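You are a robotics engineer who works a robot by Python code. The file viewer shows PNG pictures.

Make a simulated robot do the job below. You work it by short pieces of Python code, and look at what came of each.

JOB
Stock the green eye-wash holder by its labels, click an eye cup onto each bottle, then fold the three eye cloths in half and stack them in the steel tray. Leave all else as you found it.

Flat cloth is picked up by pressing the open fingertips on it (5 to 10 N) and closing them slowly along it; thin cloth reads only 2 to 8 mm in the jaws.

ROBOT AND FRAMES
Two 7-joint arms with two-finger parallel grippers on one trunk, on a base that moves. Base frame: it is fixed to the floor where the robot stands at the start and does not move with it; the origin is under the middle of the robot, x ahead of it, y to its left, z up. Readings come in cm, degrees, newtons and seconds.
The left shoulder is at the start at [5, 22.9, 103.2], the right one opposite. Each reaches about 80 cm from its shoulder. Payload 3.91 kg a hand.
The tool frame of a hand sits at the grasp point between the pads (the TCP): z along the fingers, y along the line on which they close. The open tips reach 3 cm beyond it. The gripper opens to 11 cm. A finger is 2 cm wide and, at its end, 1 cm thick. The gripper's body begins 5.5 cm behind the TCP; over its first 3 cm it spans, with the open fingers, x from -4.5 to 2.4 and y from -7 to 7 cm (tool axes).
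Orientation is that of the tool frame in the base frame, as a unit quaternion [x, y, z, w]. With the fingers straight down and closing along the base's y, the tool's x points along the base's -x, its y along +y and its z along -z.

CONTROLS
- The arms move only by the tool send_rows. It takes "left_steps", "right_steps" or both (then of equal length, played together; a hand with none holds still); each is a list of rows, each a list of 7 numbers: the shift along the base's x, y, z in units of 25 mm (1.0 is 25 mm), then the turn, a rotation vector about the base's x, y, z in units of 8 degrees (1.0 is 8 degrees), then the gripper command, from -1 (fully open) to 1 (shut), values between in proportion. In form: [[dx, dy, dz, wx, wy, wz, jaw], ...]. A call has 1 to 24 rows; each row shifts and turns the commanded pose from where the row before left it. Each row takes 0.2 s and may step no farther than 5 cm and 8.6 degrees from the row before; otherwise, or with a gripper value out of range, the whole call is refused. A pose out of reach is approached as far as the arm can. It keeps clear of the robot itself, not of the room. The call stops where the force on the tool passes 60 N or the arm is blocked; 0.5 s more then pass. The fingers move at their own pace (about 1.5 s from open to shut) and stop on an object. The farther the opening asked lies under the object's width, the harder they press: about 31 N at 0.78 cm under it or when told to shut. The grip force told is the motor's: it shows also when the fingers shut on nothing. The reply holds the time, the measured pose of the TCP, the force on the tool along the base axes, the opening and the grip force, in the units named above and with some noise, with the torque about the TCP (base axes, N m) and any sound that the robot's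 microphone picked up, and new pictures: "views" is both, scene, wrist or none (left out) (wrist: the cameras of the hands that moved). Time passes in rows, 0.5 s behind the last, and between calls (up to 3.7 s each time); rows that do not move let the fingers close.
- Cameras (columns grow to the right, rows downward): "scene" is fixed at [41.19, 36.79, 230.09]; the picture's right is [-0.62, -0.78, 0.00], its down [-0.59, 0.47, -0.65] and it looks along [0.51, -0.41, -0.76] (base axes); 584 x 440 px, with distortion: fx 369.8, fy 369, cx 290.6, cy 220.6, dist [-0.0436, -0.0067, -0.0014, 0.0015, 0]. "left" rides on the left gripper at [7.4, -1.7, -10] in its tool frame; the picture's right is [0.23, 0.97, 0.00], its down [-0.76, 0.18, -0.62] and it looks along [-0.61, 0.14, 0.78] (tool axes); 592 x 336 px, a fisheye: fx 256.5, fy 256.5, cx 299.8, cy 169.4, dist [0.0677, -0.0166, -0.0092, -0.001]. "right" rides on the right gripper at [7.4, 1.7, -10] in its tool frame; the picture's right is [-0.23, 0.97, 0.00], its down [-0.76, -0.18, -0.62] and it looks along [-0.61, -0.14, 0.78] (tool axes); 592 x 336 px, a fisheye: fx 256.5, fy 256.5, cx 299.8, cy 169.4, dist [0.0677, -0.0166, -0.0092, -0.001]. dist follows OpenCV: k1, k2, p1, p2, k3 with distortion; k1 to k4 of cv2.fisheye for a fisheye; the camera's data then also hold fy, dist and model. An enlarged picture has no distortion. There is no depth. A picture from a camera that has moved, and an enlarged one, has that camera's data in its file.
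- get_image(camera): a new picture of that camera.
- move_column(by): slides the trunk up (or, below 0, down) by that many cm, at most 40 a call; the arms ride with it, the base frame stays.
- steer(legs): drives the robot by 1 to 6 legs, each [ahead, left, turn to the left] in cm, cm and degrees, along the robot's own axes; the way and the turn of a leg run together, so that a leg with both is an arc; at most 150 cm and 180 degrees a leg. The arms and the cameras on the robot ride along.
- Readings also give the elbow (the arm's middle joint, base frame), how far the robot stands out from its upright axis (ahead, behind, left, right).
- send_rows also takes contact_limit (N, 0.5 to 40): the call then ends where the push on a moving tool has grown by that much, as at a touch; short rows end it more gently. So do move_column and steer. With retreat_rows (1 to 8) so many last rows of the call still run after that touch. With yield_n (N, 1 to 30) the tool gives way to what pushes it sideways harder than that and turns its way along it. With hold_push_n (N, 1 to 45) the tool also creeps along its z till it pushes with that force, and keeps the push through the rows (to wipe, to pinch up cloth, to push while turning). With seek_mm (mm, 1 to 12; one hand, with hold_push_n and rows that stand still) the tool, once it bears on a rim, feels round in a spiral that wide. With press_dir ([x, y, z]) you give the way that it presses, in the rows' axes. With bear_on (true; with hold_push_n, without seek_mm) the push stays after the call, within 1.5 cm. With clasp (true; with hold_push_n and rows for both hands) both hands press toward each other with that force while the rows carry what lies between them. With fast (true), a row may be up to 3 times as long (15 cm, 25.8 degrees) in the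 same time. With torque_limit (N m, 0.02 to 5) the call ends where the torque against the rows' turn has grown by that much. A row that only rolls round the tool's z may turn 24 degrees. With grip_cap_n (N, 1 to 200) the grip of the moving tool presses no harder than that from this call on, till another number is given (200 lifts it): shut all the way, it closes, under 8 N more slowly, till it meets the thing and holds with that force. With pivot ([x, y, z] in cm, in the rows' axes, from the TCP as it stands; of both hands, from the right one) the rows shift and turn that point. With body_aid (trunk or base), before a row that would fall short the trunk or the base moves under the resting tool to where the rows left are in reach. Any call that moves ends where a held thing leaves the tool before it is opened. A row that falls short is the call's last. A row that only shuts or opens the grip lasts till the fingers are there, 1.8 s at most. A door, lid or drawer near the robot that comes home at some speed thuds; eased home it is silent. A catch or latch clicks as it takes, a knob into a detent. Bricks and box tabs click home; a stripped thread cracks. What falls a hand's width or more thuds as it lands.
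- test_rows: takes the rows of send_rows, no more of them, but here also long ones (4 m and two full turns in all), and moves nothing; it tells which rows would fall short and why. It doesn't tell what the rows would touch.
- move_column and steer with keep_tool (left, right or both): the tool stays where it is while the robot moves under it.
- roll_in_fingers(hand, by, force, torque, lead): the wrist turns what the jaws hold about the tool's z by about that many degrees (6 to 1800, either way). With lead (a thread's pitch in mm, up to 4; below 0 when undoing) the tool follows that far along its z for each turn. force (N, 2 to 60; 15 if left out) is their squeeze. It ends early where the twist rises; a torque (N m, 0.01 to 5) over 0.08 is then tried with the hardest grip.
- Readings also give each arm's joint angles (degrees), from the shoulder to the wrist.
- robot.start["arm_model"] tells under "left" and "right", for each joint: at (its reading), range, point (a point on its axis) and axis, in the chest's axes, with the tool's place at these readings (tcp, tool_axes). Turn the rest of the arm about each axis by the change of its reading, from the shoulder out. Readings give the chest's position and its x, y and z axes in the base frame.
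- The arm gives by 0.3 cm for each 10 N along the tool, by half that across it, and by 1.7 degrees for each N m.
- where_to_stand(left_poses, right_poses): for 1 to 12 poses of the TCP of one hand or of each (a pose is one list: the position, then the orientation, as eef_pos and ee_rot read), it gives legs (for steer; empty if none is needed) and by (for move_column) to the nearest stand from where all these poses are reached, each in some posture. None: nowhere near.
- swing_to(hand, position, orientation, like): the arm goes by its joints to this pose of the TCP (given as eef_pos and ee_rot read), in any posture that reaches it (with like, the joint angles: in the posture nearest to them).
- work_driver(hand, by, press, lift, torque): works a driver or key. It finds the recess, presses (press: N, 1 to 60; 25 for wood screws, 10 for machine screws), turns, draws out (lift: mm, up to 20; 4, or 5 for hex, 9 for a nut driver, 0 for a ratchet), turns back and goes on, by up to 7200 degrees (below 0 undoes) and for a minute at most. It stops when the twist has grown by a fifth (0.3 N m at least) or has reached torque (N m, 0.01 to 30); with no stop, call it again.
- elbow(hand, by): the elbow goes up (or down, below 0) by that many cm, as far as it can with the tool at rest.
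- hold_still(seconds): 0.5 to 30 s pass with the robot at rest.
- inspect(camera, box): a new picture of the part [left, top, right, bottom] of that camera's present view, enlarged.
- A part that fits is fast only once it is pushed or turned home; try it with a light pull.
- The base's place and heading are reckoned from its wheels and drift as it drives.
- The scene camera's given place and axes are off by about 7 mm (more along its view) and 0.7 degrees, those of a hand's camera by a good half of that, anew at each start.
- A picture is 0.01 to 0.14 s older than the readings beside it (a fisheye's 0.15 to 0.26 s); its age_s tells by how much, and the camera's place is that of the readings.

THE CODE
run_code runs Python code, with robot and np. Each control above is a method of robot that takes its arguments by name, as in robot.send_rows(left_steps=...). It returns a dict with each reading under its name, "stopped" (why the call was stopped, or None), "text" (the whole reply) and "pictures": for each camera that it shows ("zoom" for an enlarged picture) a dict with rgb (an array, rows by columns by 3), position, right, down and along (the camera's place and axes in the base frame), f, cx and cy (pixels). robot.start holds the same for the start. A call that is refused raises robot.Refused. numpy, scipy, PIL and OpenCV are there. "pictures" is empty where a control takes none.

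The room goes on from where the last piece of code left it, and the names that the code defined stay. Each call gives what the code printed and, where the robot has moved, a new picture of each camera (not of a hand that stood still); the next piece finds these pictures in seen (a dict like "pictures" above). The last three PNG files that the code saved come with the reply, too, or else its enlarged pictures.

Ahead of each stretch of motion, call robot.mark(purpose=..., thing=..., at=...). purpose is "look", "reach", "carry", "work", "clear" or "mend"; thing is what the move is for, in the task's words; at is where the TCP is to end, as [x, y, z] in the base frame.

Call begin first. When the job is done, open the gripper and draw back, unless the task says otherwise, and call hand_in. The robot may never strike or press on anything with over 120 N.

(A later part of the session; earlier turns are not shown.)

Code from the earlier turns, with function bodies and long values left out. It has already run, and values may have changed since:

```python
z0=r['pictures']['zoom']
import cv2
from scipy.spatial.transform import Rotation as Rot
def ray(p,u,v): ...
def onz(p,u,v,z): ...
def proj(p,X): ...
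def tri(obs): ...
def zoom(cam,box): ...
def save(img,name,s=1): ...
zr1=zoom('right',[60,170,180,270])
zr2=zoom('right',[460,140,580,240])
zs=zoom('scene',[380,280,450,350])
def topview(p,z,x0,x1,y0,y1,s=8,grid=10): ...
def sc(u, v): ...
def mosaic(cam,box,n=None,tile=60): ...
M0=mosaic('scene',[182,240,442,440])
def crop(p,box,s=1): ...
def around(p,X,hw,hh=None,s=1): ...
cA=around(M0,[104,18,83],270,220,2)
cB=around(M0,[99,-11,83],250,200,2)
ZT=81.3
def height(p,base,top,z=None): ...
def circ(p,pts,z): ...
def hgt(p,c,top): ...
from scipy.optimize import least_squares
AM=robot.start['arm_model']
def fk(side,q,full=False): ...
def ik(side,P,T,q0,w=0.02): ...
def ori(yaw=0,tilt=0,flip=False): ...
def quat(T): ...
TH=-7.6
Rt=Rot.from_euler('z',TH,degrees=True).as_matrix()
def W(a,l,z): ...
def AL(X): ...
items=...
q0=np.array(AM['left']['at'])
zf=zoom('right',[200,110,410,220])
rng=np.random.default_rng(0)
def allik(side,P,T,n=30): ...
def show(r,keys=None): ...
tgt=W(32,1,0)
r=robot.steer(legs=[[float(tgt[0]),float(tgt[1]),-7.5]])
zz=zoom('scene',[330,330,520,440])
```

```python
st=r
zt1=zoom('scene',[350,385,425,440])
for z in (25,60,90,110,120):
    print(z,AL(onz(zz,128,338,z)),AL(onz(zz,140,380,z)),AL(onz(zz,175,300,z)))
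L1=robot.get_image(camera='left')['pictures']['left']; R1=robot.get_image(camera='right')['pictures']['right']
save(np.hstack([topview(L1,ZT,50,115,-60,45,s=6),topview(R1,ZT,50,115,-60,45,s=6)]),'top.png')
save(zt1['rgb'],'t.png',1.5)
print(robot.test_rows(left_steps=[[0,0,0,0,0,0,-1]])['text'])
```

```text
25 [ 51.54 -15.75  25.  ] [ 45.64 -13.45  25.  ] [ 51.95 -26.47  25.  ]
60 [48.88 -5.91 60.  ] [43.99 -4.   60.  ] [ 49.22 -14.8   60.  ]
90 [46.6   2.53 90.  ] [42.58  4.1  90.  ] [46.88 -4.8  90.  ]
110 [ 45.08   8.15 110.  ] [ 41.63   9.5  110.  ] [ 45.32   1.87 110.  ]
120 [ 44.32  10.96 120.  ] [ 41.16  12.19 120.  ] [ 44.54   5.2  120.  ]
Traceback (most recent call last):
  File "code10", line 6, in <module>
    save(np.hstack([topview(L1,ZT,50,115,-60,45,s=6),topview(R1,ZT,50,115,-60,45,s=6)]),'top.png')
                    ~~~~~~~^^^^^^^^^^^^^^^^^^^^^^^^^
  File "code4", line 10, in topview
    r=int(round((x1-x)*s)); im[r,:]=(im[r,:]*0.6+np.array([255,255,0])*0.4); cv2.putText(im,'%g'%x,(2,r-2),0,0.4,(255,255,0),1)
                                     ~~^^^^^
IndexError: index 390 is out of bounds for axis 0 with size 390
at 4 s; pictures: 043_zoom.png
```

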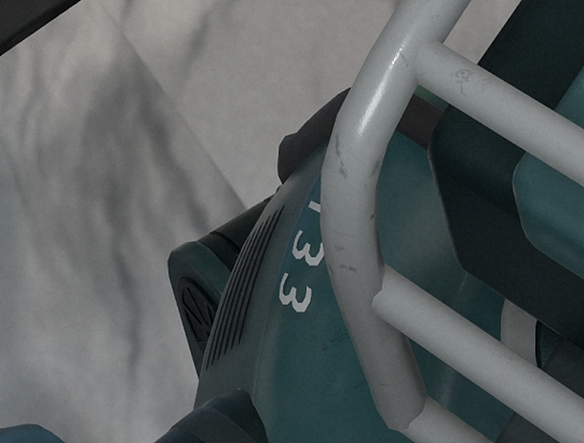

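```python
def topview(p,z,a0,a1,l0,l1,s=8,grid=10,mask=False):
    As=a1-np.arange(int((a1-a0)*s))/s; Ls=l1-np.arange(int((l1-l0)*s))/s
    Ag,Lg=np.meshgrid(As,Ls,indexing='ij')
    P=np.stack([Ag.ravel(),Lg.ravel(),np.full(Ag.size,z)],1)@Rt.T
    uv=proj(p,P).astype(np.float32)
    if p.get('model')!='fisheye':
        uv[((P-p['position'])@np.array(p['along']))<0]=-10
    im=np.ascontiguousarray(cv2.remap(p['rgb'],uv[:,0].reshape(Ag.shape),uv[:,1].reshape(Ag.shape),cv2.INTER_CUBIC))
    if grid:
        for x in np.arange(np.ceil(a0/grid)*grid,a1,grid):
            r=int(round((a1-x)*s))
            if r<im.shape[0]: im[r,:]=(im[r,:]*0.7+np.array([255,255,0])*0.3); cv2.putText(im,'%g'%x,(2,r-2),0,0.4,(255,255,0),1)
        for y in np.arange(np.ceil(l0/grid)*grid,l1,grid):
            c=int(round((l1-y)*s))
            if c<im.shape[1]: im[:,c]=(im[:,c]*0.7+np.array([255,255,0])*0.3); cv2.putText(im,'%g'%y,(c+2,12),0,0.4,(255,255,0),1)
    return im
def hmos(cam,box,f=900,tw=150,th=150):
    """hand camera: several enlarged pictures merged into one sharper fisheye picture"""
    base=robot.get_image(camera=cam)['pictures'][cam]
    s=f/base['f']; x0,y0,x1,y1=box
    q=dict(base); q['f']=q['fy']=f; q['cx']=(base['cx']-x0)*s; q['cy']=(base['cy']-y0)*s
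    Wd=int((x1-x0)*s);Hd=int((y1-y0)*s)
    U,V=np.meshgrid(np.arange(Wd),np.arange(Hd)); xd=(U-q['cx'])/f; yd=(V-q['cy'])/f
    td=np.hypot(xd,yd); k=base['dist']; t=td.copy()
    for i in range(12): t=td/(1+k[0]*t**2+k[1]*t**4+k[2]*t**6+k[3]*t**8)
    sn=np.sin(t)/np.maximum(td,1e-9); D=np.stack([xd*sn,yd*sn,np.cos(t)],-1)
    Mb=np.array([base['right'],base['down'],base['along']])
    out=np.zeros((Hd,Wd,3),np.float32); wt=np.zeros((Hd,Wd),np.float32)
    nx=int(np.ceil((x1-x0)/(tw*0.7))); ny=int(np.ceil((y1-y0)/(th*0.7)))
    for i in range(nx):
        for j in range(ny):
            cx=x0+(i+.5)*(x1-x0)/nx; cy=y0+(j+.5)*(y1-y0)/ny
            p=zoom(cam,[max(cx-tw/2,0),max(cy-th/2,0),min(cx+tw/2,592),min(cy+th/2,336)])
            Mp=np.array([p['right'],p['down'],p['along']]); c=D@Mb@Mp.T
            zc=np.maximum(c[...,2],1e-3); mu=(c[...,0]/zc*p['f']+p['cx']).astype(np.float32); mv=(c[...,1]/zc*p['f']+p['cy']).astype(np.float32)
            h,w=p['rgb'].shape[:2]; ww=np.clip(np.minimum(np.minimum(mu,w-1-mu),np.minimum(mv,h-1-mv)),0,30)
            out+=cv2.remap(p['rgb'],np.clip(mu,-5,w+5),np.clip(mv,-5,h+5),cv2.INTER_CUBIC)*ww[...,None]; wt+=ww
    q['rgb']=(out/np.maximum(wt,1e-6)[...,None]).clip(0,255).astype(np.uint8)
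    return q
HL1=hmos('left',[20,0,480,240]); HR1=hmos('right',[50,0,580,240])
save(HL1['rgb'],'a.png'); save(HR1['rgb'],'b.png')
save(np.vstack([topview(p,ZT,56,112,-48,50,s=8) for p in (M0,HL1,HR1)]),'top.png')
print({k:v for k,v in zr1.items() if k!='rgb'})
```

```text
{'position': array([ 33.91,  -2.72, 105.53]), 'right': array([ 0.23,  0.97, -0.  ]), 'down': array([ 0.76, -0.18,  0.63]), 'along': array([ 0.61, -0.15, -0.78]), 'f': 687.4, 'cx': 933.2, 'cy': 99.2, 'age_s': 0.155}
at 4 s; pictures: a.png, b.png, top.png
```

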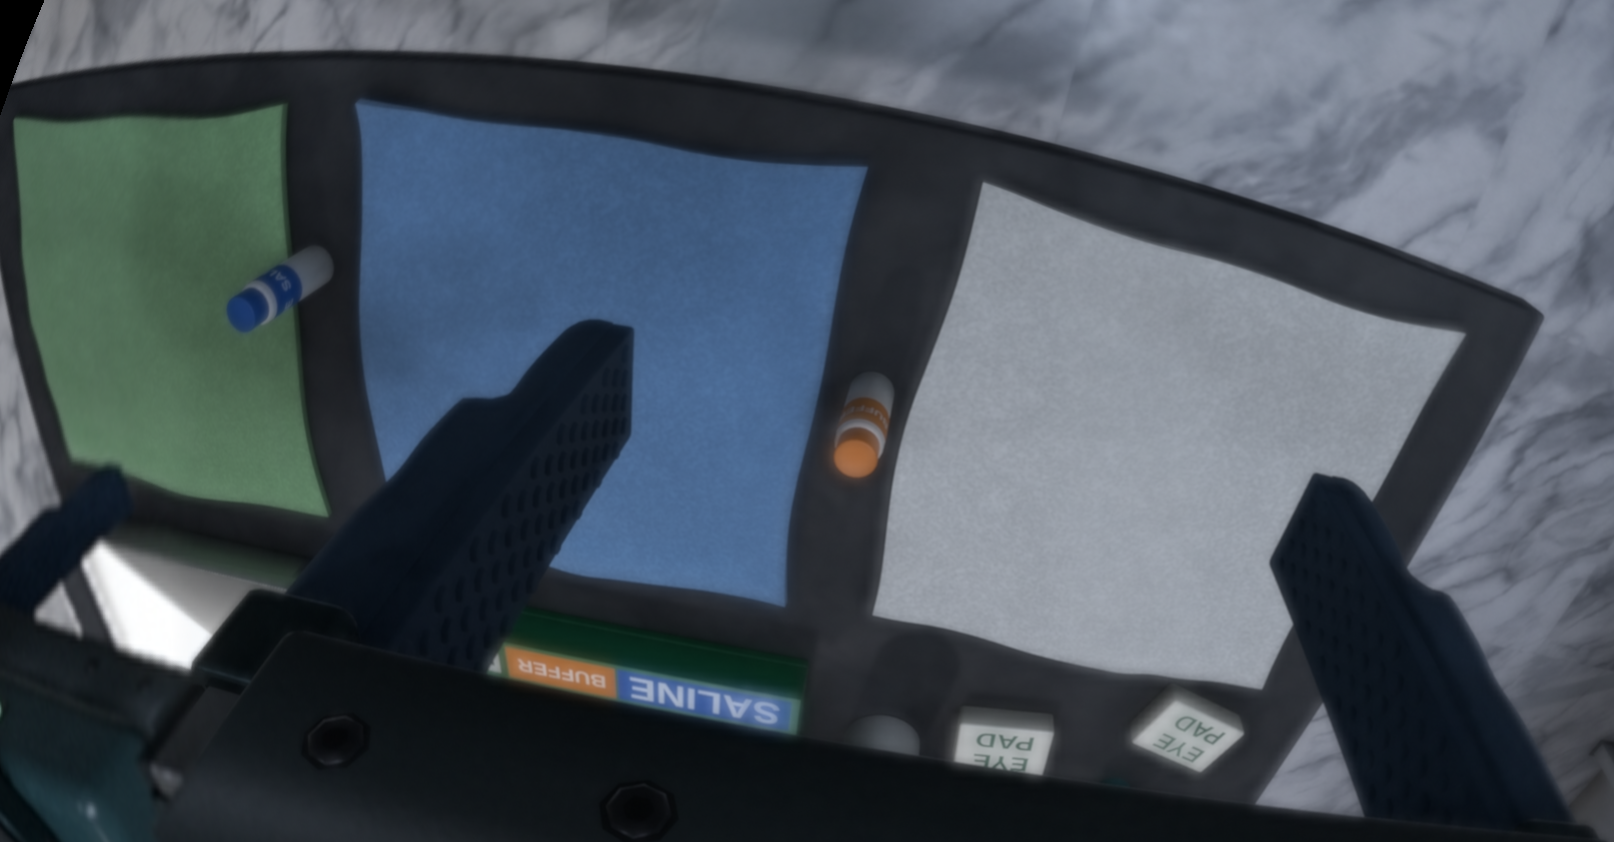

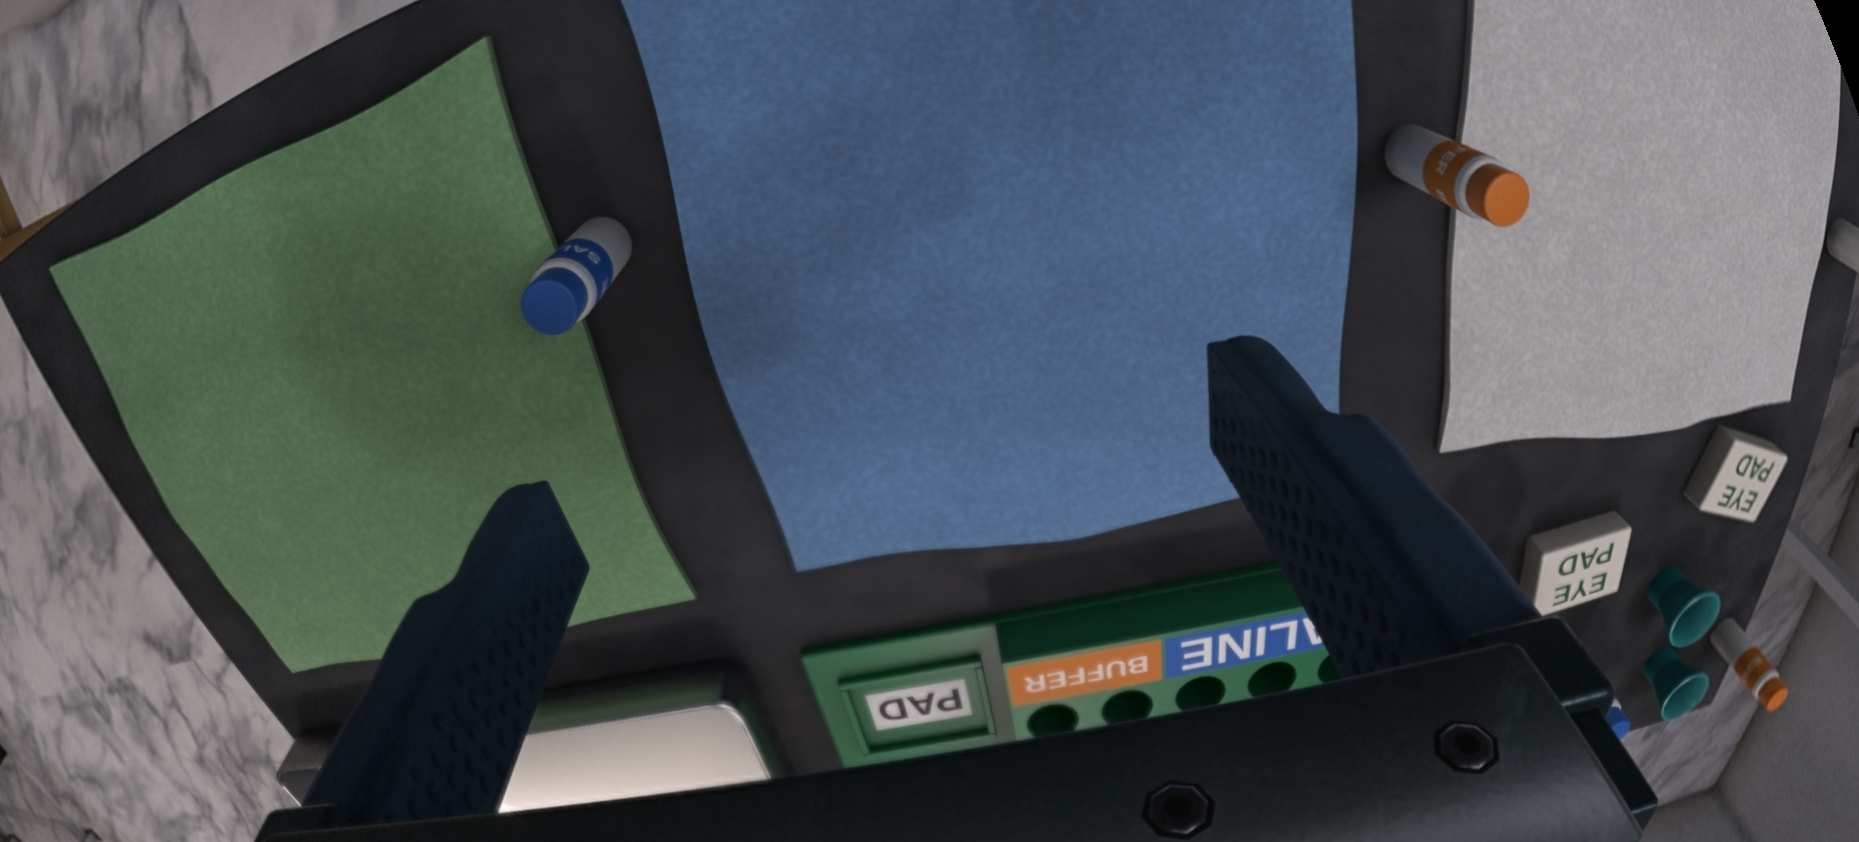

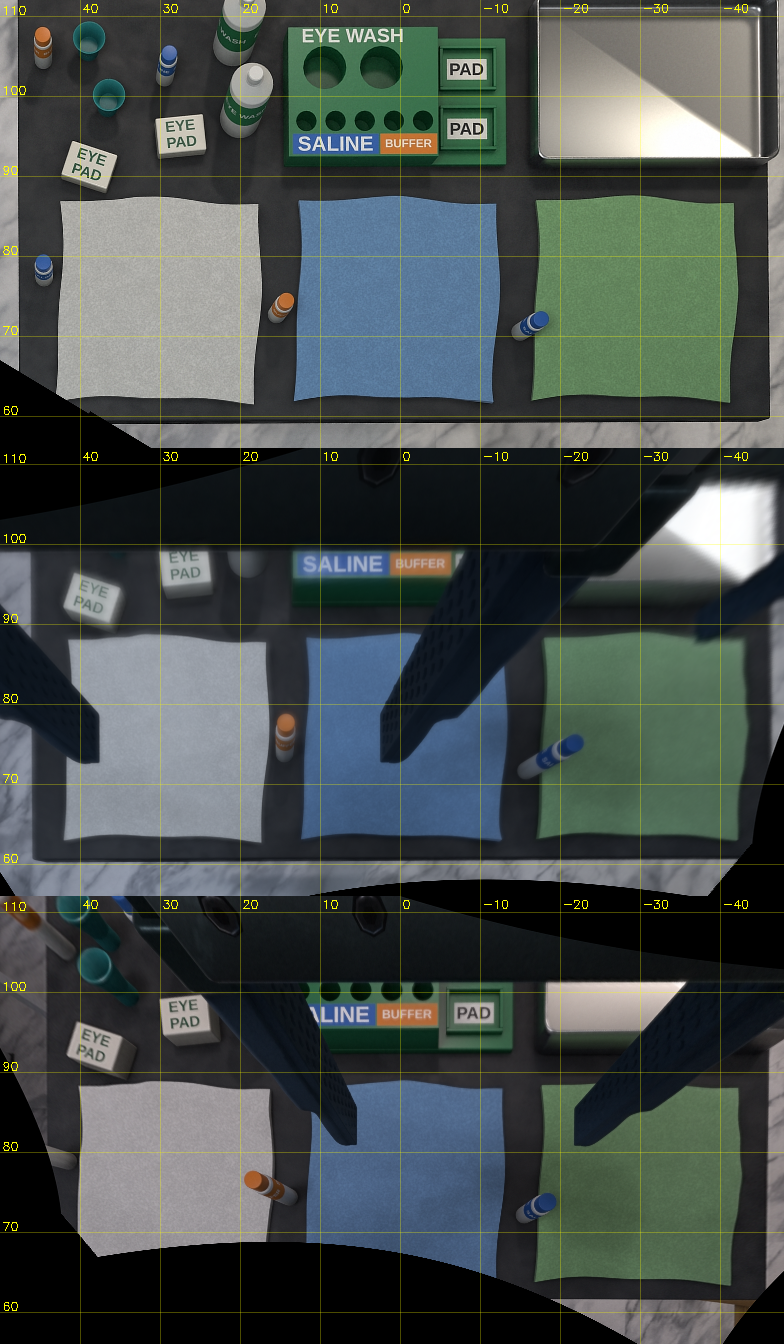

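```python
def pose(r,side):
    return np.array(r[side+'_eef_pos'],float),Rot.from_quat(r[side+'_ee_rot']).as_matrix()
def sheet(lst,name,hw=30,s=4,cols=6):
    T=[]
    for p,u,v,lab in lst:
        Mx=np.array([[s,0,hw*s-u*s],[0,s,hw*s-v*s]],float)
        im=cv2.warpAffine(p['rgb'],Mx,(2*hw*s,2*hw*s),flags=cv2.INTER_CUBIC)
        lo,hi=np.percentile(im,1),np.percentile(im,99); im=np.ascontiguousarray(((im-lo)/(hi-lo+1)*255).clip(0,255).astype(np.uint8))
        c=hw*s
        for d in (-1,1):
            cv2.line(im,(c+d*6,c),(c+d*20,c),(255,0,0),1); cv2.line(im,(c,c+d*6),(c,c+d*20),(255,0,0),1)
        cv2.putText(im,lab,(3,14),0,0.5,(255,255,0),1); im[:,-1]=255; im[-1]=255; T.append(im)
    while len(T)%cols: T.append(np.zeros_like(T[0]))
    save(np.vstack([np.hstack(T[i:i+cols]) for i in range(0,len(T),cols)]),name)
def subpix(p,u,v,w=7):
    g=cv2.GaussianBlur(p['rgb'].max(2).astype(np.float32),(0,0),1)
    c=cv2.cornerSubPix(g,np.array([[[u,v]]],np.float32),(w,w),(-1,-1),(3,40,0.01)); return tuple(map(float,c[0,0]))
OL1=dict(gNR=(14,118),gNL=(287,103),gFL=(329,517),bNR=(356,101),bNL=(868,167),bFL=(786,606),wNR=(983,182),wNL=(1466,333),wFL=(1263,689),wFR=(873,614))
OR1=dict(gNR=(50,269),gNL=(489,37),gFL=(696,599),gFR=(293,673),bFR=(797,572),wFR=(1443,452),wFL=(1791,400))
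OL1={k:subpix(HL1,*v) for k,v in OL1.items()}; OR1={k:subpix(HR1,*v) for k,v in OR1.items()}
OM={}
for n,(u,v) in dict(wFL=(99,317),wFR=(218,251),wNR=(285,375),bFL=(239,234),bFR=(344,177),bNR=(417,284),bNL=(307,355),gFL=(361,161),gFR=(453,110),gNR=(532,208),gNL=(437,268)).items():
    OM[n]=subpix(M0,*proj(M0,onz(z0,u,v,ZT)))
sheet([(M0,*v,k) for k,v in OM.items()]+[(HL1,*v,k) for k,v in OL1.items()]+[(HR1,*v,k) for k,v in OR1.items()],'a.png',hw=20,cols=7)
FL=[(633,328),(631,437),(1317,474),(1271,564)]; FR=[(546,482),(589,567),(1208,344),(1211,449)]
sheet([(HL1,*v,'L') for v in FL]+[(HR1,*v,'R') for v in FR],'b.png',hw=30,s=5,cols=4)
for side,H in (('left',HL1),('right',HR1)):
    P,T=pose(st,side)
    print(proj(H,[P+T@np.array([x,y,3]) for y in (-5.5,5.5) for x in (1,-1)]))
    print(T.T@(H['position']-P), T.T@np.array([H['right'],H['down'],H['along']]).T)
print(st['left_eef_pos'],st['left_ee_rot'],HL1['position'].tolist(),HL1['along'].tolist())
```

```text
[[ 657.51  354.97]
 [ 653.51  460.53]
 [1298.52  487.73]
 [1254.29  575.99]]
[  7.51  -1.75 -10.  ] [[ 0.23 -0.76 -0.61]
 [ 0.97  0.18  0.14]
 [-0.   -0.62  0.78]]
[[ 558.91  475.74]
 [ 602.92  565.03]
 [1201.08  342.17]
 [1205.03  448.42]]
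[  7.34   1.63 -10.09] [[-0.23 -0.76 -0.61]
 [ 0.97 -0.18 -0.14]
 [-0.   -0.62  0.78]]
[63.3, 8.92, 110.82] [0.065, 0.998, -0.004, 0.001] [55.61, 8.24, 120.81] [0.6217, 0.0581, -0.7811]
at 4 s; pictures: a.png, b.png
```

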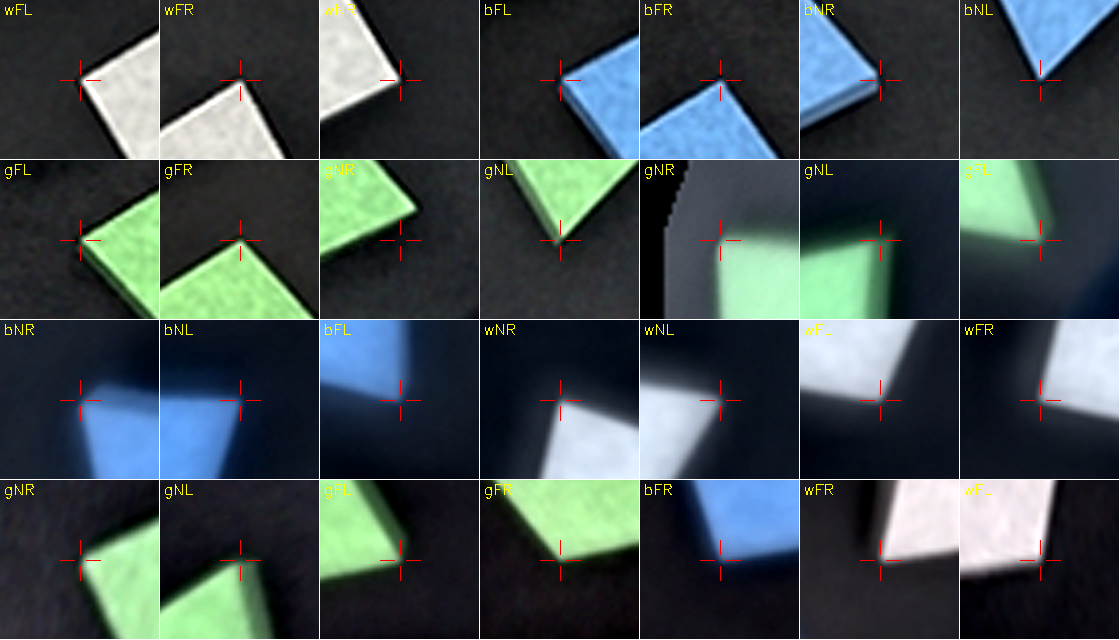

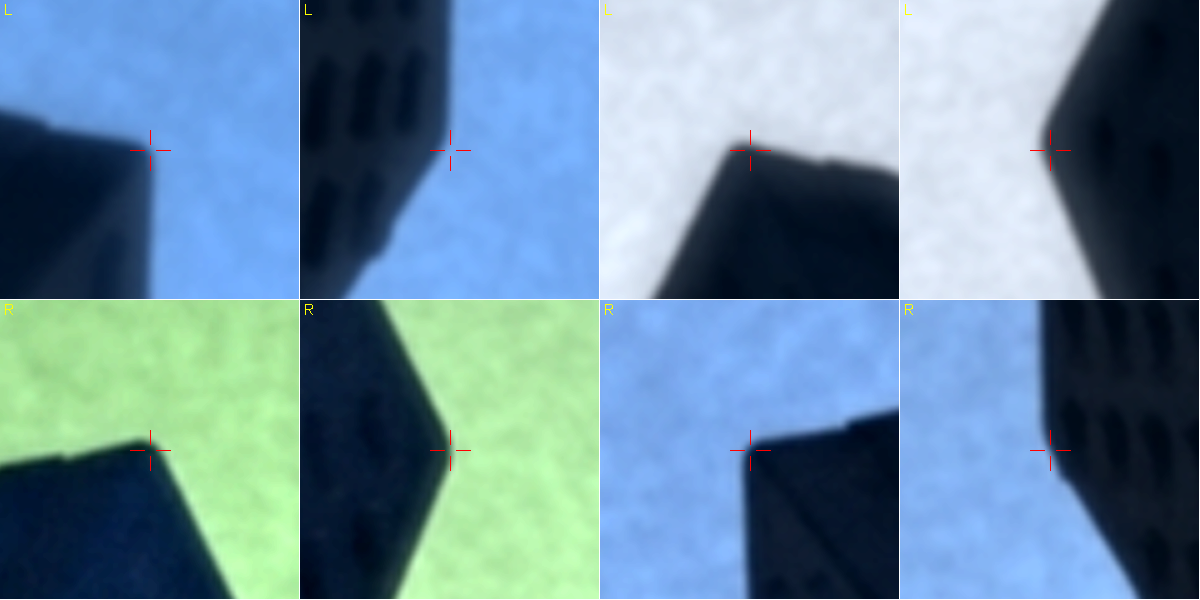

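```python
OM['gNR']=(OM['gNR'][0]+4,OM['gNR'][1]-8); OL1['gNL']=(OL1['gNL'][0]-3,OL1['gNL'][1]); OL1['gFL']=OL1['gFL']
FL=[(633.5,327),(630.5,435),(1314,472),(1269,563)]; FR=[(546.5,479),(589.5,567),(1206.5,343),(1208,449)]
# nominal mounts (camera in the tool frame)
MNT={}
for side in ('left','right'):
    Ps=[];Rs=[]
    for rr in (robot.start,st):
        P,T=pose(rr,side); c=rr['pictures'][side]
        Ps.append(T.T@(c['position']-P)); Rs.append(T.T@np.array([c['right'],c['down'],c['along']]).T)
    MNT[side]=(np.mean(Ps,0),Rot.from_matrix(np.array(Rs)).mean().as_matrix()); print(side,Ps,MNT[side][1].round(4).tolist())
def axes(p): return Rot.from_matrix(np.array([p['right'],p['down'],p['along']]).T).as_matrix()
def withpose(p,C,Rc):
    q=dict(p); q['position']=C; q['right'],q['down'],q['along']=Rc.T; return q
def rv(v): return Rot.from_rotvec(np.radians(v)).as_matrix()
OL1.update(B3=(243,314),O2=(856,458)); OR1.update(B3=(549,306),O2=(1503,197))
for n,X in dict(B3=W(70.3,-14.8,ZT+6.6),O2=W(72.6,15.5,ZT+6.6),B2=W(77.3,44.6,ZT+6.6)).items(): OM[n]=tuple(proj(M0,X))
sheet([(M0,*OM[k],k) for k in ('B3','O2','B2')]+[(HL1,*OL1[k],k) for k in ('B3','O2')]+[(HR1,*OR1[k],k) for k in ('B3','O2')],'a.png',hw=35,cols=4)
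```

```text
Traceback (most recent call last):
  File "code13", line 8, in <module>
    P,T=pose(rr,side); c=rr['pictures'][side]
                         ~~~~~~~~~~~~~~^^^^^^
KeyError: 'left'
at 4 s; pictures: none, as the robot has not moved
```

```python
MNT={}
gl=robot.get_image(camera='left'); print(gl.keys())
for side in ('left','right'):
    Ps=[];Rs=[]
    for rr,c in ((robot.start,robot.start['pictures'][side]),(st,HL1 if side=='left' else HR1)):
        P,T=pose(rr,side)
        Ps.append(T.T@(c['position']-P)); Rs.append(T.T@np.array([c['right'],c['down'],c['along']]).T)
    MNT[side]=(np.mean(Ps,0),Rot.from_matrix(np.array(Rs)).mean().as_matrix()); print(side,Ps,MNT[side][1].round(4).tolist())
def axes(p): return Rot.from_matrix(np.array([p['right'],p['down'],p['along']]).T).as_matrix()
def withpose(p,C,Rc):
    q=dict(p); q['position']=C; q['right'],q['down'],q['along']=Rc.T; return q
def rv(v): return Rot.from_rotvec(np.radians(v)).as_matrix()
OL1.update(B3=(243,314),O2=(856,458)); OR1.update(B3=(549,306),O2=(1503,197))
for n,X in dict(B3=W(70.3,-14.8,ZT+6.6),O2=W(72.6,15.5,ZT+6.6),B2=W(77.3,44.6,ZT+6.6)).items(): OM[n]=tuple(proj(M0,X))
sheet([(M0,*OM[k],k) for k in ('B3','O2','B2')]+[(HL1,*OL1[k],k) for k in ('B3','O2')]+[(HR1,*OR1[k],k) for k in ('B3','O2')],'a.png',hw=35,cols=4)
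print([robot.get_image(camera='left')['pictures']['left']['position'].tolist() for i in range(3)])
```

```text
dict_keys(['stopped', 'text', 'taken', 'pictures'])
left [array([ 7.48, -1.73, -9.98]), array([  7.51,  -1.75, -10.  ])] [[0.2282, -0.7609, -0.6074], [0.9736, 0.177, 0.1441], [-0.0021, -0.6242, 0.7812]]
right [array([  7.39,   1.61, -10.11]), array([  7.34,   1.63, -10.09])] [[-0.2267, -0.7616, -0.6071], [0.974, -0.1783, -0.14], [-0.0016, -0.623, 0.7822]]
[[55.61, 8.24, 120.81], [55.61, 8.24, 120.81], [55.61, 8.24, 120.81]]
at 4 s; pictures: a.png
```

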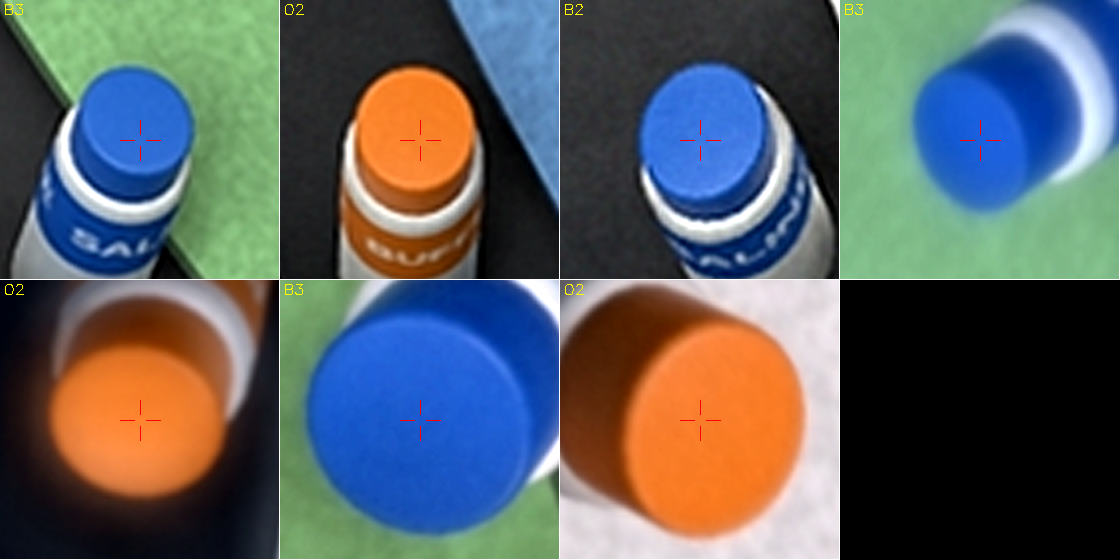

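```python
def sh(t,du,dv): return (t[0]+du/4,t[1]+dv/4)
OM['B3']=sh(OM['B3'],-4,-20);OM['O2']=sh(OM['O2'],-5,-12);OM['B2']=sh(OM['B2'],3,-7)
OL1['B3']=sh(OL1['B3'],-8,0);OL1['O2']=sh(OL1['O2'],-2,0);OR1['B3']=sh(OR1['B3'],-2,3);OR1['O2']=sh(OR1['O2'],14,8)
del OM['B2']
def toolof(p,side):
    T=axes(p)@MNT[side][1].T; return np.array(p['position'])-T@MNT[side][0],T
VIEWS=[dict(p=M0,cam='scene',obs=OM,sig=1.0),dict(p=HL1,cam='left',stand=1,obs=OL1,sig=1.5),dict(p=HR1,cam='right',stand=1,obs=OR1,sig=1.5),
       dict(p=zr1,cam='right',stand=0,obs=dict(gNR=(226,271)),sig=2),dict(p=zr2,cam='right',stand=0,obs=dict(wNL=(277,277)),sig=2)]
FING=[('left',HL1,11.0,FL),('right',HR1,11.0,FR)]
PRI={}  # name -> (height group)
def grp(n): 
    if n in PRI: return PRI[n]
    return ('cloth',0.08) if n[0] in 'wbg' and len(n)==3 and n[1] in 'NF' else ('vial',0.02) if n[0] in 'BO' else None
GH=dict(cloth=(0.35,0.1),vial=(6.7,0.3))
def BA(verbose=True):
    names=sorted({n for v in VIEWS for n in v['obs']}); idx={}; x0=[]; 
    def add(k,val): idx[k]=slice(len(x0),len(x0)+len(val)); x0.extend(val)
    add('scene',[0]*6); add('left',[0]*6); add('right',[0]*6); add('zt',[ZT]); add('fw',[1.0,0.])
    for g in GH: add('h'+g,[GH[g][0]])
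    stands=sorted({v.get('stand',0) for v in VIEWS}-{0})
    for s in stands: add(('s',s),[0]*3)
    for i,v in enumerate(VIEWS):
        if v['cam']!='scene': add(('v',i),[0]*6); v['tool']=toolof(v['p'],v['cam'])
    for n in names:
        v=[v for v in VIEWS if n in v['obs']][0]; g=grp(n); add(n,list(onz(v['p'],*v['obs'][n],ZT+(GH[g[0]][0] if g else 1))))
    x0=np.array(x0,float)
    def mount(x,side):
        m=x[idx[side]]; c,Rm=MNT[side]; return c+Rm@m[:3],Rm@rv(m[3:])
    def campose(x,i):
        v=VIEWS[i]; p=v['p']
        if v['cam']=='scene':
            m=x[idx['scene']]; A=axes(p); return p['position']+A@m[:3],A@rv(m[3:])
        P,T=v['tool']; e=x[idx[('v',i)]]; P=P+e[:3]; T=rv(e[3:])@T
        if v['stand']:
            s=x[idx[('s',v['stand'])]]; Rz=rv([0,0,s[2]]); c0=np.array([85,0,0]); P=c0+Rz@(P-c0)+[s[0],s[1],0]; T=Rz@T
        c,Rm=mount(x,v['cam']); return P+T@c,T@Rm
    def res(x,det=False):
        out=[];D={}
        for i,v in enumerate(VIEWS):
            q=withpose(v['p'],*campose(x,i)); ns=list(v['obs'])
            e=np.atleast_2d(proj(q,[x[idx[n]] for n in ns]))-np.array([v['obs'][n] for n in ns]); out.append(e.ravel()/v['sig']); D[i]=dict(zip(ns,np.linalg.norm(e,axis=1).round(1).tolist()))
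            if v['cam']!='scene': out.append(x[idx[('v',i)]]/[.25,.25,.25,.3,.3,.3])
        w,go=x[idx['fw']]
        for j,(side,p,gap,uv) in enumerate(FING):
            q=withpose(p,*mount(x,side)); e=proj(q,[[a*w,b*(gap+go)/2,3] for b in (-1,1) for a in (1,-1)])-np.array(uv); e=np.nan_to_num(e); out.append(e.ravel()/1.5); D['f%d'%j]=e.ravel().round(1).tolist()
        out.append([(w-1)/.1,go/.2]); out.append(x[idx['scene']]/[.5,.5,1,.5,.5,.5])
        for s in ('left','right'): out.append(x[idx[s]]/[.3,.3,.6,.35,.35,.35])
        for s in stands: out.append(x[idx[('s',s)]]/[2,2,1.5])
        for g in GH: out.append((x[idx['h'+g]]-GH[g][0])/GH[g][1])
        for n in names:
            g=grp(n)
            if g: out.append((x[idx[n]][2]-x[idx['zt']]-x[idx['h'+g[0]]])/g[1])
        return D if det else np.concatenate([np.ravel(o) for o in out])
    s=least_squares(res,x0,loss='soft_l1',f_scale=2,max_nfev=40); x=s.x
    sd=np.sqrt(np.diag(np.linalg.pinv(s.jac.T@s.jac)))
    if verbose:
        for k in idx:
            if k not in names: print(k,x[idx[k]],'+-',sd[idx[k]])
        for k,v in res(x,True).items(): print(k,v)
    return dict(pts={n:x[idx[n]] for n in names},mount={sd_:mount(x,sd_) for sd_ in ('left','right')},zt=float(x[idx['zt']][0]),cams=[campose(x,i) for i in range(len(VIEWS))],x=x,idx=idx)
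B=BA()
```

```text
scene [-0.04  0.09  0.11  0.46 -0.02  0.02] +- [0.46 0.46 0.8  0.22 0.21 0.34]
left [ 0.04  0.22  0.81  0.01  0.07 -0.22] +- [0.07 0.07 0.23 0.26 0.25 0.13]
right [ 0.02  0.02  0.29  0.23  0.34 -0.14] +- [0.07 0.08 0.24 0.26 0.25 0.12]
zt [79.82] +- [0.4]
fw [0.97 0.12] +- [0.02 0.18]
hcloth [0.37] +- [0.1]
hvial [6.55] +- [0.14]
('s', 1) [-0.58 -0.16 -0.08] +- [0.39 0.46 0.42]
('v', 1) [-0.06  0.17 -0.18  0.14  0.04 -0.14] +- [0.19 0.21 0.18 0.23 0.25 0.24]
('v', 2) [ 0.05 -0.17  0.19  0.2   0.12  0.14] +- [0.19 0.21 0.18 0.21 0.25 0.24]
('v', 3) [ 0.01 -0.01  0.02 -0.03 -0.01  0.01] +- [0.24 0.24 0.23 0.26 0.29 0.29]
('v', 4) [ 0.   -0.01 -0.01 -0.01  0.01 -0.01] +- [0.24 0.24 0.23 0.28 0.29 0.29]
0 {'wFL': 0.1, 'wFR': 0.2, 'wNR': 0.0, 'bFL': 0.3, 'bFR': 0.1, 'bNR': 1.0, 'bNL': 0.1, 'gFL': 0.2, 'gFR': 0.1, 'gNR': 0.3, 'gNL': 0.3, 'B3': 0.6, 'O2': 0.7}
1 {'gNR': 0.8, 'gNL': 0.9, 'gFL': 0.3, 'bNR': 2.0, 'bNL': 0.1, 'bFL': 0.8, 'wNR': 0.0, 'wNL': 0.0, 'wFL': 0.1, 'wFR': 0.3, 'B3': 0.8, 'O2': 0.5}
2 {'gNR': 0.3, 'gNL': 1.0, 'gFL': 0.4, 'gFR': 0.3, 'bFR': 0.1, 'wFR': 0.4, 'wFL': 0.3, 'B3': 0.3, 'O2': 0.5}
3 {'gNR': 0.1}
4 {'wNL': 0.0}
f0 [0.1, -0.1, -0.2, 1.0, 0.5, -0.1, -0.4, -0.6]
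f1 [-0.2, -0.1, 0.3, -0.0, -0.8, 0.6, 0.8, -0.6]
at 4 s; pictures: none, as the robot has not moved
```

```python
ZT=B['zt']; SC=B['cams'][0]
def fs(p): return withpose(p,*SC)
cA_,cB_=fs(cA),fs(cB); MS=fs(M0)
MAP={}
def al2(c): return AL([c[0],c[1],0])[:2]
for n,pts,top in [('bot2',[(821,395),(850,432),(888,444),(935,428),(962,380)],(868,218)),('bot1',[(685,205),(710,237),(750,248),(795,231),(822,183)],(721,18)),('B1',[(553,402),(566,417),(583,421),(604,413),(615,392)],(562,310)),('O1',[(120,574),(134,589),(150,592),(172,582),(182,560)],(113,482))]:
    c,r_=circ(cA_,pts,ZT); MAP[n]=al2(c); print(n,MAP[n],r_,hgt(cA_,c,top)[2]-ZT)
for n in ('B3','O2'): MAP[n]=al2(B['pts'][n])
MAP['B2']=al2(onz(MS,*sh(proj(M0,W(77.3,44.6,81.3+6.6)),3,-7),ZT+6.55))
zh=ZT+3.4
for n,pts in dict(w1=[(201,435),(280,364),(348,425),(270,498)],w2=[(368,343),(443,274),(513,335),(438,405)],h1=[(275,611),(312,576),(346,607),(308,644)],h2=[(363,562),(400,527),(434,558),(397,594)],h3=[(451,512),(488,478),(521,509),(484,543)],h4=[(537,463),(574,430),(607,460),(570,494)],h5=[(622,415),(658,382),(691,412),(655,445)]).items():
    c,r_=circ(cB_,pts,zh); MAP[n]=al2(c); print(n,MAP[n],r_)
MAP['cup2']=al2(onz(cA_,426,547,ZT+3.8)); MAP['cup1']=al2(onz(cA_,275,407,ZT+3.8))
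MAP['pad2']=al2(onz(cA_,729,534,ZT+1.6)); MAP['pad1']=al2(onz(cA_,465,810,ZT+1.6))
MAP['f2']=al2(onz(cB_,797,363,ZT+1)); MAP['f1']=al2(onz(cB_,687,209,ZT+1))
print(MAP); print({k:AL(v) for k,v in B['pts'].items()})
print('edge',AL(onz(fs(zs),440,314,ZT)))
def torobot(X,T,base,zc):
    Rb=Rot.from_euler('z',base[2],degrees=True).as_matrix()
    return Rb.T@(np.array(X)-[base[0],base[1],zc]),Rb.T@T
for base in [(40,3,-30),(41,3,-22)]:
  print(base)
  for n,h in [('O2',7),('B3',7),('B2',7),('O1',12),('cup1',5),('pad1',3.5),('bot1',15),('w2',24),('h5',8),('f1',4)]:
    P,T=torobot([*MAP[n],ZT+h],ori(-90),base,110.2)
    q,e,ea=ik('left',P,T,np.array([105,30,-95,70,-90,90,0.]),w=0.01); print(n,q.round(),round(e,2),fk('left',q,True)[2][3])
```

```text
bot2 [99.23 19.24] 2.524228066175138 12.317565205720015
bot1 [108.28  20.15] 2.52954019097913 12.396530083256849
B1 [104.29  28.78] 1.1104516225522434 6.5624451442649985
O1 [106.42  44.11] 1.0673747134759968 6.743789632309316
w1 [104.02   9.24] 2.6438318870894153
w2 [104.07   2.24] 2.6553414042738392
h1 [97.39 11.53] 1.2541750996070324
h2 [97.4   7.95] 1.2596686790264884
h3 [97.43  4.32] 1.2473694346393844
h4 [97.44  0.71] 1.253192850849304
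h5 [97.48 -2.91] 1.2492174540723233
{'bot2': array([99.23, 19.24]), 'bot1': array([108.28,  20.15]), 'B1': array([104.29,  28.78]), 'O1': array([106.42,  44.11]), 'B3': array([ 72.09, -16.17]), 'O2': array([74.27, 14.67]), 'B2': array([78.92, 44.05]), 'w1': array([104.02,   9.24]), 'w2': array([104.07,   2.24]), 'h1': array([97.39, 11.53]), 'h2': array([97.4 ,  7.95]), 'h3': array([97.43,  4.32]), 'h4': array([97.44,  0.71]), 'h5': array([97.48, -2.91]), 'cup2': array([100.34,  35.98]), 'cup1': array([107.49,  38.41]), 'pad2': array([96.4 , 26.87]), 'pad1': array([92.62, 38.38]), 'f2': array([97.51, -9.2 ]), 'f1': array([105.03,  -9.22])}
{'B3': array([ 72.09, -16.17,  86.37]), 'O2': array([74.27, 14.67, 86.37]), 'bFL': array([88.63, 11.9 , 80.2 ]), 'bFR': array([ 88.24, -13.06,  80.18]), 'bNL': array([63.25, 12.57, 80.19]), 'bNR': array([ 63.1 , -12.66,  80.21]), 'gFL': array([ 88.66, -18.1 ,  80.18]), 'gFR': array([ 88.36, -43.11,  80.19]), 'gNL': array([ 63.35, -17.45,  80.18]), 'gNR': array([ 63.08, -42.55,  80.18]), 'wFL': array([88.47, 42.01, 80.18]), 'wFR': array([88.14, 17.01, 80.17]), 'wNL': array([63.14, 42.58, 80.19]), 'wNR': array([62.83, 17.6 , 80.18])}
edge [ 61.15 -47.67  79.82]
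(40, 3, -30)
O2 [   2.   58.   -6.  143. -110.  114.  171.] 2.59 [  7.7   49.06 -16.55]
B3 [ 137.  -15. -146.  105.  -21.   34.  171.] 1.07 [26.47 13.56 20.42]
B2 [  98.  136. -101.  121.  -98.   88.  106.] 0.0 [-15.5   46.03  -3.16]
O1 [  99.   82. -100.   55.  -88.   90.   93.] 0.0 [11.17 53.34  0.65]
cup1 [  91.   77. -105.   59.  -82.   78.  101.] 0.0 [13.69 52.73 -0.38]
pad1 [  95.  105. -108.  101.  -94.   77.  117.] 0.0 [-1.2  53.33 -1.1 ]
bot1 [ 101.   63. -101.   69.  -85.   91.  125.] 0.0 [20.51 49.68  2.73]
w2 [ 111.   42. -102.   67.  -76.   97.  145.] 0.0 [28.07 42.    8.25]
h5 [  94.   42. -102.   84.  -86.   81.  162.] 0.0 [29.44 42.04  1.31]
f1 [ 86.  21. -98.  45. -86.  80. 144.] 0.0 [34.57 32.11 -2.45]
(41, 3, -22)
O2 [  17.   55.  -22.  143. -112.  114.  171.] 1.63 [ 12.14  47.71 -17.28]
B3 [ 135.  -22. -142.   99.  -22.   36.  171.] 0.19 [26.   10.15 19.01]
B2 [  97.  123. -103.  122.  -97.   87.  111.] 0.0 [-10.14  49.93  -2.38]
O1 [  97.   70. -101.   52.  -86.   89.   94.] 0.0 [17.37 51.37  1.21]
cup1 [  89.   65. -103.   55.  -82.   79.  101.] 0.0 [19.83 50.19 -0.69]
pad1 [  93.   93. -107.  100.  -93.   76.  120.] 0.0 [ 5.49 53.96 -0.57]
bot1 [ 100.   50. -101.   63.  -83.   90.  124.] 0.0 [26.19 45.38  3.27]
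w2 [ 108.   28. -101.   58.  -75.   97.  141.] 0.0 [31.91 35.85  8.56]
h5 [  93.   29. -102.   77.  -85.   81.  159.] 0.0 [33.06 36.18  1.17]
f1 [ 84.   3. -96.  27. -87.  82. 135.] 0.0 [35.89 22.67 -3.33]
at 4 s; pictures: none, as the robot has not moved
```

```python
TG=[('O2',7),('B3',7),('B2',7),('O1',12),('cup1',5),('pad1',3.5),('bot1',15),('w2',24),('h5',8),('f1',4)]
for base in [(42,3,-25),(42,0,-18),(41,8,-30)]:
  print(base)
  for n,h in TG:
    P,T=torobot([*MAP[n],ZT+h],ori(90),base,110.2)
    q,e,ea=ik('left',P,T,np.array([105,30,-95,70,-90,90,-40.]),w=0.01); print(n,q.round(),round(e,2),fk('left',q,True)[2][3])
P,T=torobot([*MAP['O2'],ZT+16],ori(90),(31.5,-1.2,0),110.2)
qs,e,ea=ik('left',P,T,np.array([105,30,-95,70,-90,90,-40.]),w=0.01); print(qs,e,fk('left',qs,True)[2][3])
qc=np.array(st['left_joint angles'])
for t in np.linspace(0,1,9):
    P,T,pts=fk('left',qc+(qs-qc)*t,True); print(round(t,2),P,T[:,2],pts[3])
```

```text
(42, 3, -25)
O2 [  94.   72. -108.  143.  -97.   82.    6.] 2.4 [16.32 51.83  0.24]
B3 [ 90.   8. -98. 103. -92.  82.  30.] 0.0 [35.99 25.12 -0.23]
B2 [  92.  130. -100.  124.  -96.   84.  -71.] 0.0 [-13.38  47.93  -1.01]
O1 [  98.   78. -100.   59.  -88.   89.  -84.] 0.0 [13.28 52.83  0.88]
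cup1 [  89.   73. -102.   62.  -84.   78.  -76.] 0.0 [15.93 51.98 -0.57]
pad1 [  93.  100. -107.  104.  -94.   77.  -60.] 0.0 [ 1.7  53.78 -0.76]
bot1 [ 99.  58. -98.  70. -85.  92. -53.] 0.0 [23.1  48.02  2.64]
w2 [106.  36. -94.  67. -80. 100. -33.] 0.0 [30.43 39.32  7.  ]
h5 [ 92.  35. -99.  84. -88.  82. -17.] 0.0 [31.55 39.03  0.53]
f1 [ 85.  14. -96.  43. -88.  81. -36.] 0.0 [35.45 28.36 -2.9 ]
(42, 0, -18)
O2 [  95.   71. -107.  143.  -98.   81.    0.] 1.11 [16.86 51.61  0.34]
B3 [ 90.   5. -98. 103. -92.  82.  27.] 0.0 [36.06 23.61 -0.28]
B2 [  94.  119. -101.  118.  -95.   84.  -73.] 0.0 [-8.32 50.94 -1.23]
O1 [ 95.  65. -98.  46. -86.  89. -91.] 0.0 [19.95 50.12  1.03]
cup1 [ 86.  61. -98.  50. -84.  80. -83.] 0.0 [21.79 49.   -1.37]
pad1 [  93.   90. -107.   97.  -92.   76.  -65.] 0.0 [ 7.18 53.89 -0.48]
bot1 [ 97.  48. -97.  61. -85.  91. -59.] 0.0 [27.15 44.52  2.67]
w2 [105.  28. -93.  60. -81. 100. -39.] 0.0 [32.46 35.6   7.08]
h5 [ 91.  29. -98.  79. -88.  83. -22.] 0.0 [33.15 36.05  0.32]
f1 [ 84.   5. -96.  34. -88.  82. -43.] 0.0 [35.9  23.49 -3.23]
(41, 8, -30)
O2 [  99.   66. -112.  143.  -97.   79.   17.] 1.61 [19.14 50.52  1.46]
B3 [ 90.   6. -98.  94. -90.  82.  28.] 0.0 [36.04 24.25 -0.21]
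B2 [  91.  133. -100.  130.  -97.   84.  -63.] 0.0 [-14.85  46.79  -0.77]
O1 [ 100.   84. -100.   67.  -89.   90.  -77.] 0.0 [10.41 53.49  0.57]
cup1 [  91.   77. -104.   68.  -85.   78.  -70.] 0.0 [13.72 52.72 -0.35]
pad1 [  93.  102. -107.  108.  -95.   77.  -53.] 0.0 [ 0.32 53.6  -0.8 ]
bot1 [ 99.  59. -98.  71. -85.  92. -48.] 0.0 [22.44 48.48  2.62]
w2 [105.  35. -94.  63. -81. 100. -31.] 0.0 [30.68 38.94  6.96]
h5 [ 91.  34. -99.  79. -87.  83. -15.] 0.0 [31.91 38.43  0.39]
f1 [ 84.  10. -95.  32. -87.  82. -38.] 0.0 [35.72 26.25 -3.24]
[101.7   42.65 -95.79 108.99 -81.18  89.28 -24.15] 0.00012863982936577723 [28.69 42.44  4.7 ]
0.0 [30.05 18.34  0.61] [ 0.   -0.01 -1.  ] [12.47 42.69 22.75]
0.12 [32.1  26.2   2.01] [ 0.11 -0.11 -0.99] [ 6.86 47.48 18.92]
0.25 [32.83 32.11  0.69] [ 0.18 -0.24 -0.95] [ 3.72 51.08 13.02]
0.38 [33.89 34.59 -2.77] [ 0.19 -0.37 -0.91] [ 3.73 53.27  6.43]
0.5 [35.89 33.24 -6.8 ] [ 0.15 -0.48 -0.87] [ 6.83 53.91  0.71]
0.62 [ 38.25  28.85 -10.08] [ 0.06 -0.52 -0.85] [12.24 52.99 -2.78]
0.75 [ 40.13  23.14 -12.26] [-0.03 -0.45 -0.89] [18.65 50.62 -3.25]
0.88 [ 41.37  18.22 -13.68] [-0.07 -0.28 -0.96] [24.58 47.01 -0.57]
1.0 [ 42.77  15.87 -14.38] [-0. -0. -1.] [28.69 42.44  4.7 ]
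at 4 s; pictures: none, as the robot has not moved
```

```python
from scipy.spatial.transform import Slerp
ST=st; JAW={'left':-1.,'right':-1.}
def jaw(g): return float(np.clip(1-g/5.5,-1,1))
def path(side,wps,vmax=3.5,wmax=7.5,rad=3.0,n=None,start=None):
    """wps: (P,T or None,gap or None); returns rows with rounded corners and eased ends"""
    P0,T0=start or pose(ST,side); Ps=[P0];Ts=[T0];Js=[JAW[side]]
    for P,T,g in wps:
        Ps.append(np.array(P,float)); Ts.append(Ts[-1] if T is None else T); Js.append(Js[-1] if g is None else jaw(g))
    Ps=np.array(Ps); K=len(Ps)-1; u=np.linspace(0,K,K*200+1)
    X=np.stack([np.interp(u,np.arange(K+1),Ps[:,i]) for i in range(3)],1)
    L=np.linalg.norm(np.diff(Ps,axis=0),axis=1)+1e-6
    for k in range(1,K):
        rr=min(rad,L[k-1]*.45,L[k]*.45); ua,ub=k-rr/L[k-1],k+rr/L[k]
        A=Ps[k]+(Ps[k-1]-Ps[k])*rr/L[k-1]; C=Ps[k]+(Ps[k+1]-Ps[k])*rr/L[k]
        m=(u>=ua)&(u<=ub); t=np.interp(u[m],[ua,k,ub],[0,.5,1])[:,None]; X[m]=(1-t)**2*A+2*t*(1-t)*Ps[k]+t*t*C
    Rs=Slerp(np.arange(K+1),Rot.from_matrix(np.array(Ts)))(u)
    ds=np.maximum(np.linalg.norm(np.diff(X,axis=0),axis=1)/vmax,np.degrees((Rs[1:]*Rs[:-1].inv()).magnitude())/wmax)+1e-9
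    s=np.r_[0,np.cumsum(ds)]
    N=n or max(1,int(np.ceil(s[-1]+(1 if s[-1]>0.5 else 0))))
    w=np.ones(N)
    if N>=3: w[0]=w[-1]=0.5
    ss=np.r_[0,np.cumsum(w)]/w.sum()*s[-1]; uu=np.interp(ss,s,u)
    XX=np.stack([np.interp(uu,u,X[:,i]) for i in range(3)],1); RR=Slerp(np.arange(K+1),Rot.from_matrix(np.array(Ts)))(np.clip(uu,0,K))
    JJ=np.array([Js[min(K,int(np.ceil(x-1e-9)))] for x in uu[1:]])
    return np.c_[np.diff(XX,axis=0)/2.5,np.degrees((RR[1:]*RR[:-1].inv()).as_rotvec())/8,JJ].tolist()
def brief(r,sides=('left',)):
    for s in sides:
        P,T=pose(r,s); print(s,'al',AL(P),'z-axis',(Rt.T@T[:,2]).round(3),'yaw %.1f'%(np.degrees(np.arctan2(-T[1,0],-T[0,0]))-TH),'F',r[s+'_ft_force'],'M',r[s+'_wrist_torque'],'gap',r[s+'_finger_gap'],'grip',r[s+'_grip_force'],'elbow z',r[s+'_elbow'][2])
    known=('time_s','left_','right_','trunk travel','robot x','stands out','chest ')
    ex=[l for l in r['text'].split('\n') if not l.startswith(known)]
    if r['stopped'] or ex: print('  stopped:',r['stopped'],ex)
def send(left=None,right=None,quiet=False,**kw):
    global ST
    n=len(left or right)
    for i in range(0,n,24):
        a={}
        if left: a['left_steps']=left[i:i+24]
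        if right: a['right_steps']=right[i:i+24]
        ST=robot.send_rows(**a,**kw)
        if left: JAW['left']=a['left_steps'][-1][6]
        if right: JAW['right']=a['right_steps'][-1][6]
        if ST['stopped']: break
    if not quiet or ST['stopped']: brief(ST,[s for s,v in (('left',left),('right',right)) if v])
    return ST
def go(side,wps,vmax=3.5,rad=3.0,n=None,wmax=7.5,**kw): return send(**{side:path(side,wps,vmax=vmax,rad=rad,n=n,wmax=wmax)},**kw)
def still(side,n=1,g=None): return [[0,0,0,0,0,0,JAW[side] if g is None else jaw(g)] for i in range(n)]
TV=ori(TH+90)
OFF=np.array([0.64,0.0,0.18])   # told = map + OFF
Pp=W(31.5+29,-1.2-30,104)
robot.mark(purpose='clear',thing='right hand, out of the way of the vials',at=Pp.tolist())
go('right',[(Pp,ori(TH),None)])
P=W(*MAP['O2'],ZT+15)+OFF
robot.mark(purpose='reach',thing='buffer vial',at=(W(*MAP['O2'],ZT+6.7)+OFF).tolist())
ST=robot.swing_to(hand='left',position=P.tolist(),orientation=quat(TV).tolist(),like=qs.tolist()); brief(ST); print(ST['left_joint angles'])
```

```text
right al [ 60.57 -31.17 103.98] z-axis [-0.  0. -1.] yaw -0.1 F [0.2, -0.2, 0.0] M [0.02, 0.03, 0.01] gap 11.0 grip 0.1 elbow z 112.48
  stopped: None ["right joints allow a turn about the tool's z of: [290.0, -50.0]"]
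left al [74.98 14.78 94.99] z-axis [ 0.  0. -1.] yaw 89.9 F [0.0, 0.1, 0.2] M [-0.02, 0.0, 0.0] gap 11.0 grip 0.0 elbow z 114.19
[99.9, 42.0, -95.2, 107.6, -82.7, 89.3, -25.1]
at 11 s; pictures: scene, right, left
```

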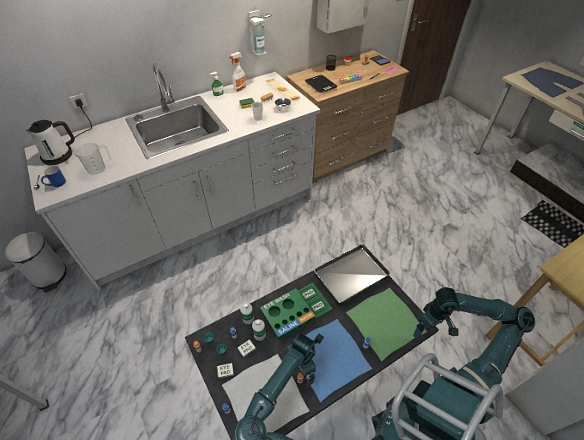

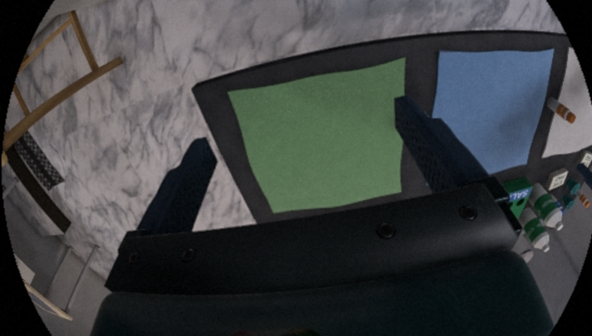

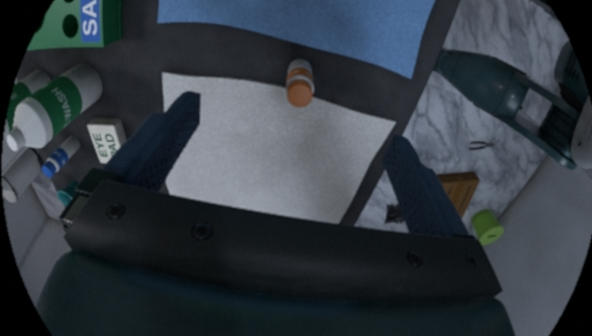

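```python
def cal(p,side,mount=None):
    """picture with the calibrated camera pose, in the told frame"""
    P,T=toolof(p,side); c,Rm=(mount or B['mount'])[side]; q=withpose(p,P+T@c,T@Rm); q['tool']=(P,T); return q
HL2=hmos('left',[20,0,580,240]); save(HL2['rgb'],'a.png')
HR2=hmos('right',[150,20,590,240]); save(HR2['rgb'],'b.png')
def autoobs(p,side,names,off,w=7):
    q=cal(p,side); return {n:subpix(p,*subpix(p,*proj(q,B['pts'][n]+off),w=14),w=w) for n in names}
OL2=autoobs(HL2,'left',['bFL','bNL','wFR','wNR'],OFF); OR2=autoobs(HR2,'right',['gNR','gNL','gFL','gFR','bNR','bNL','bFL'],OFF)
OL2['O2']=tuple(proj(cal(HL2,'left'),B['pts']['O2']+OFF))
sheet([(HL2,*v,k) for k,v in OL2.items()]+[(HR2,*v,k) for k,v in OR2.items()],'c.png',hw=50,s=2)
```

```text
at 11 s; pictures: a.png, b.png, c.png
```

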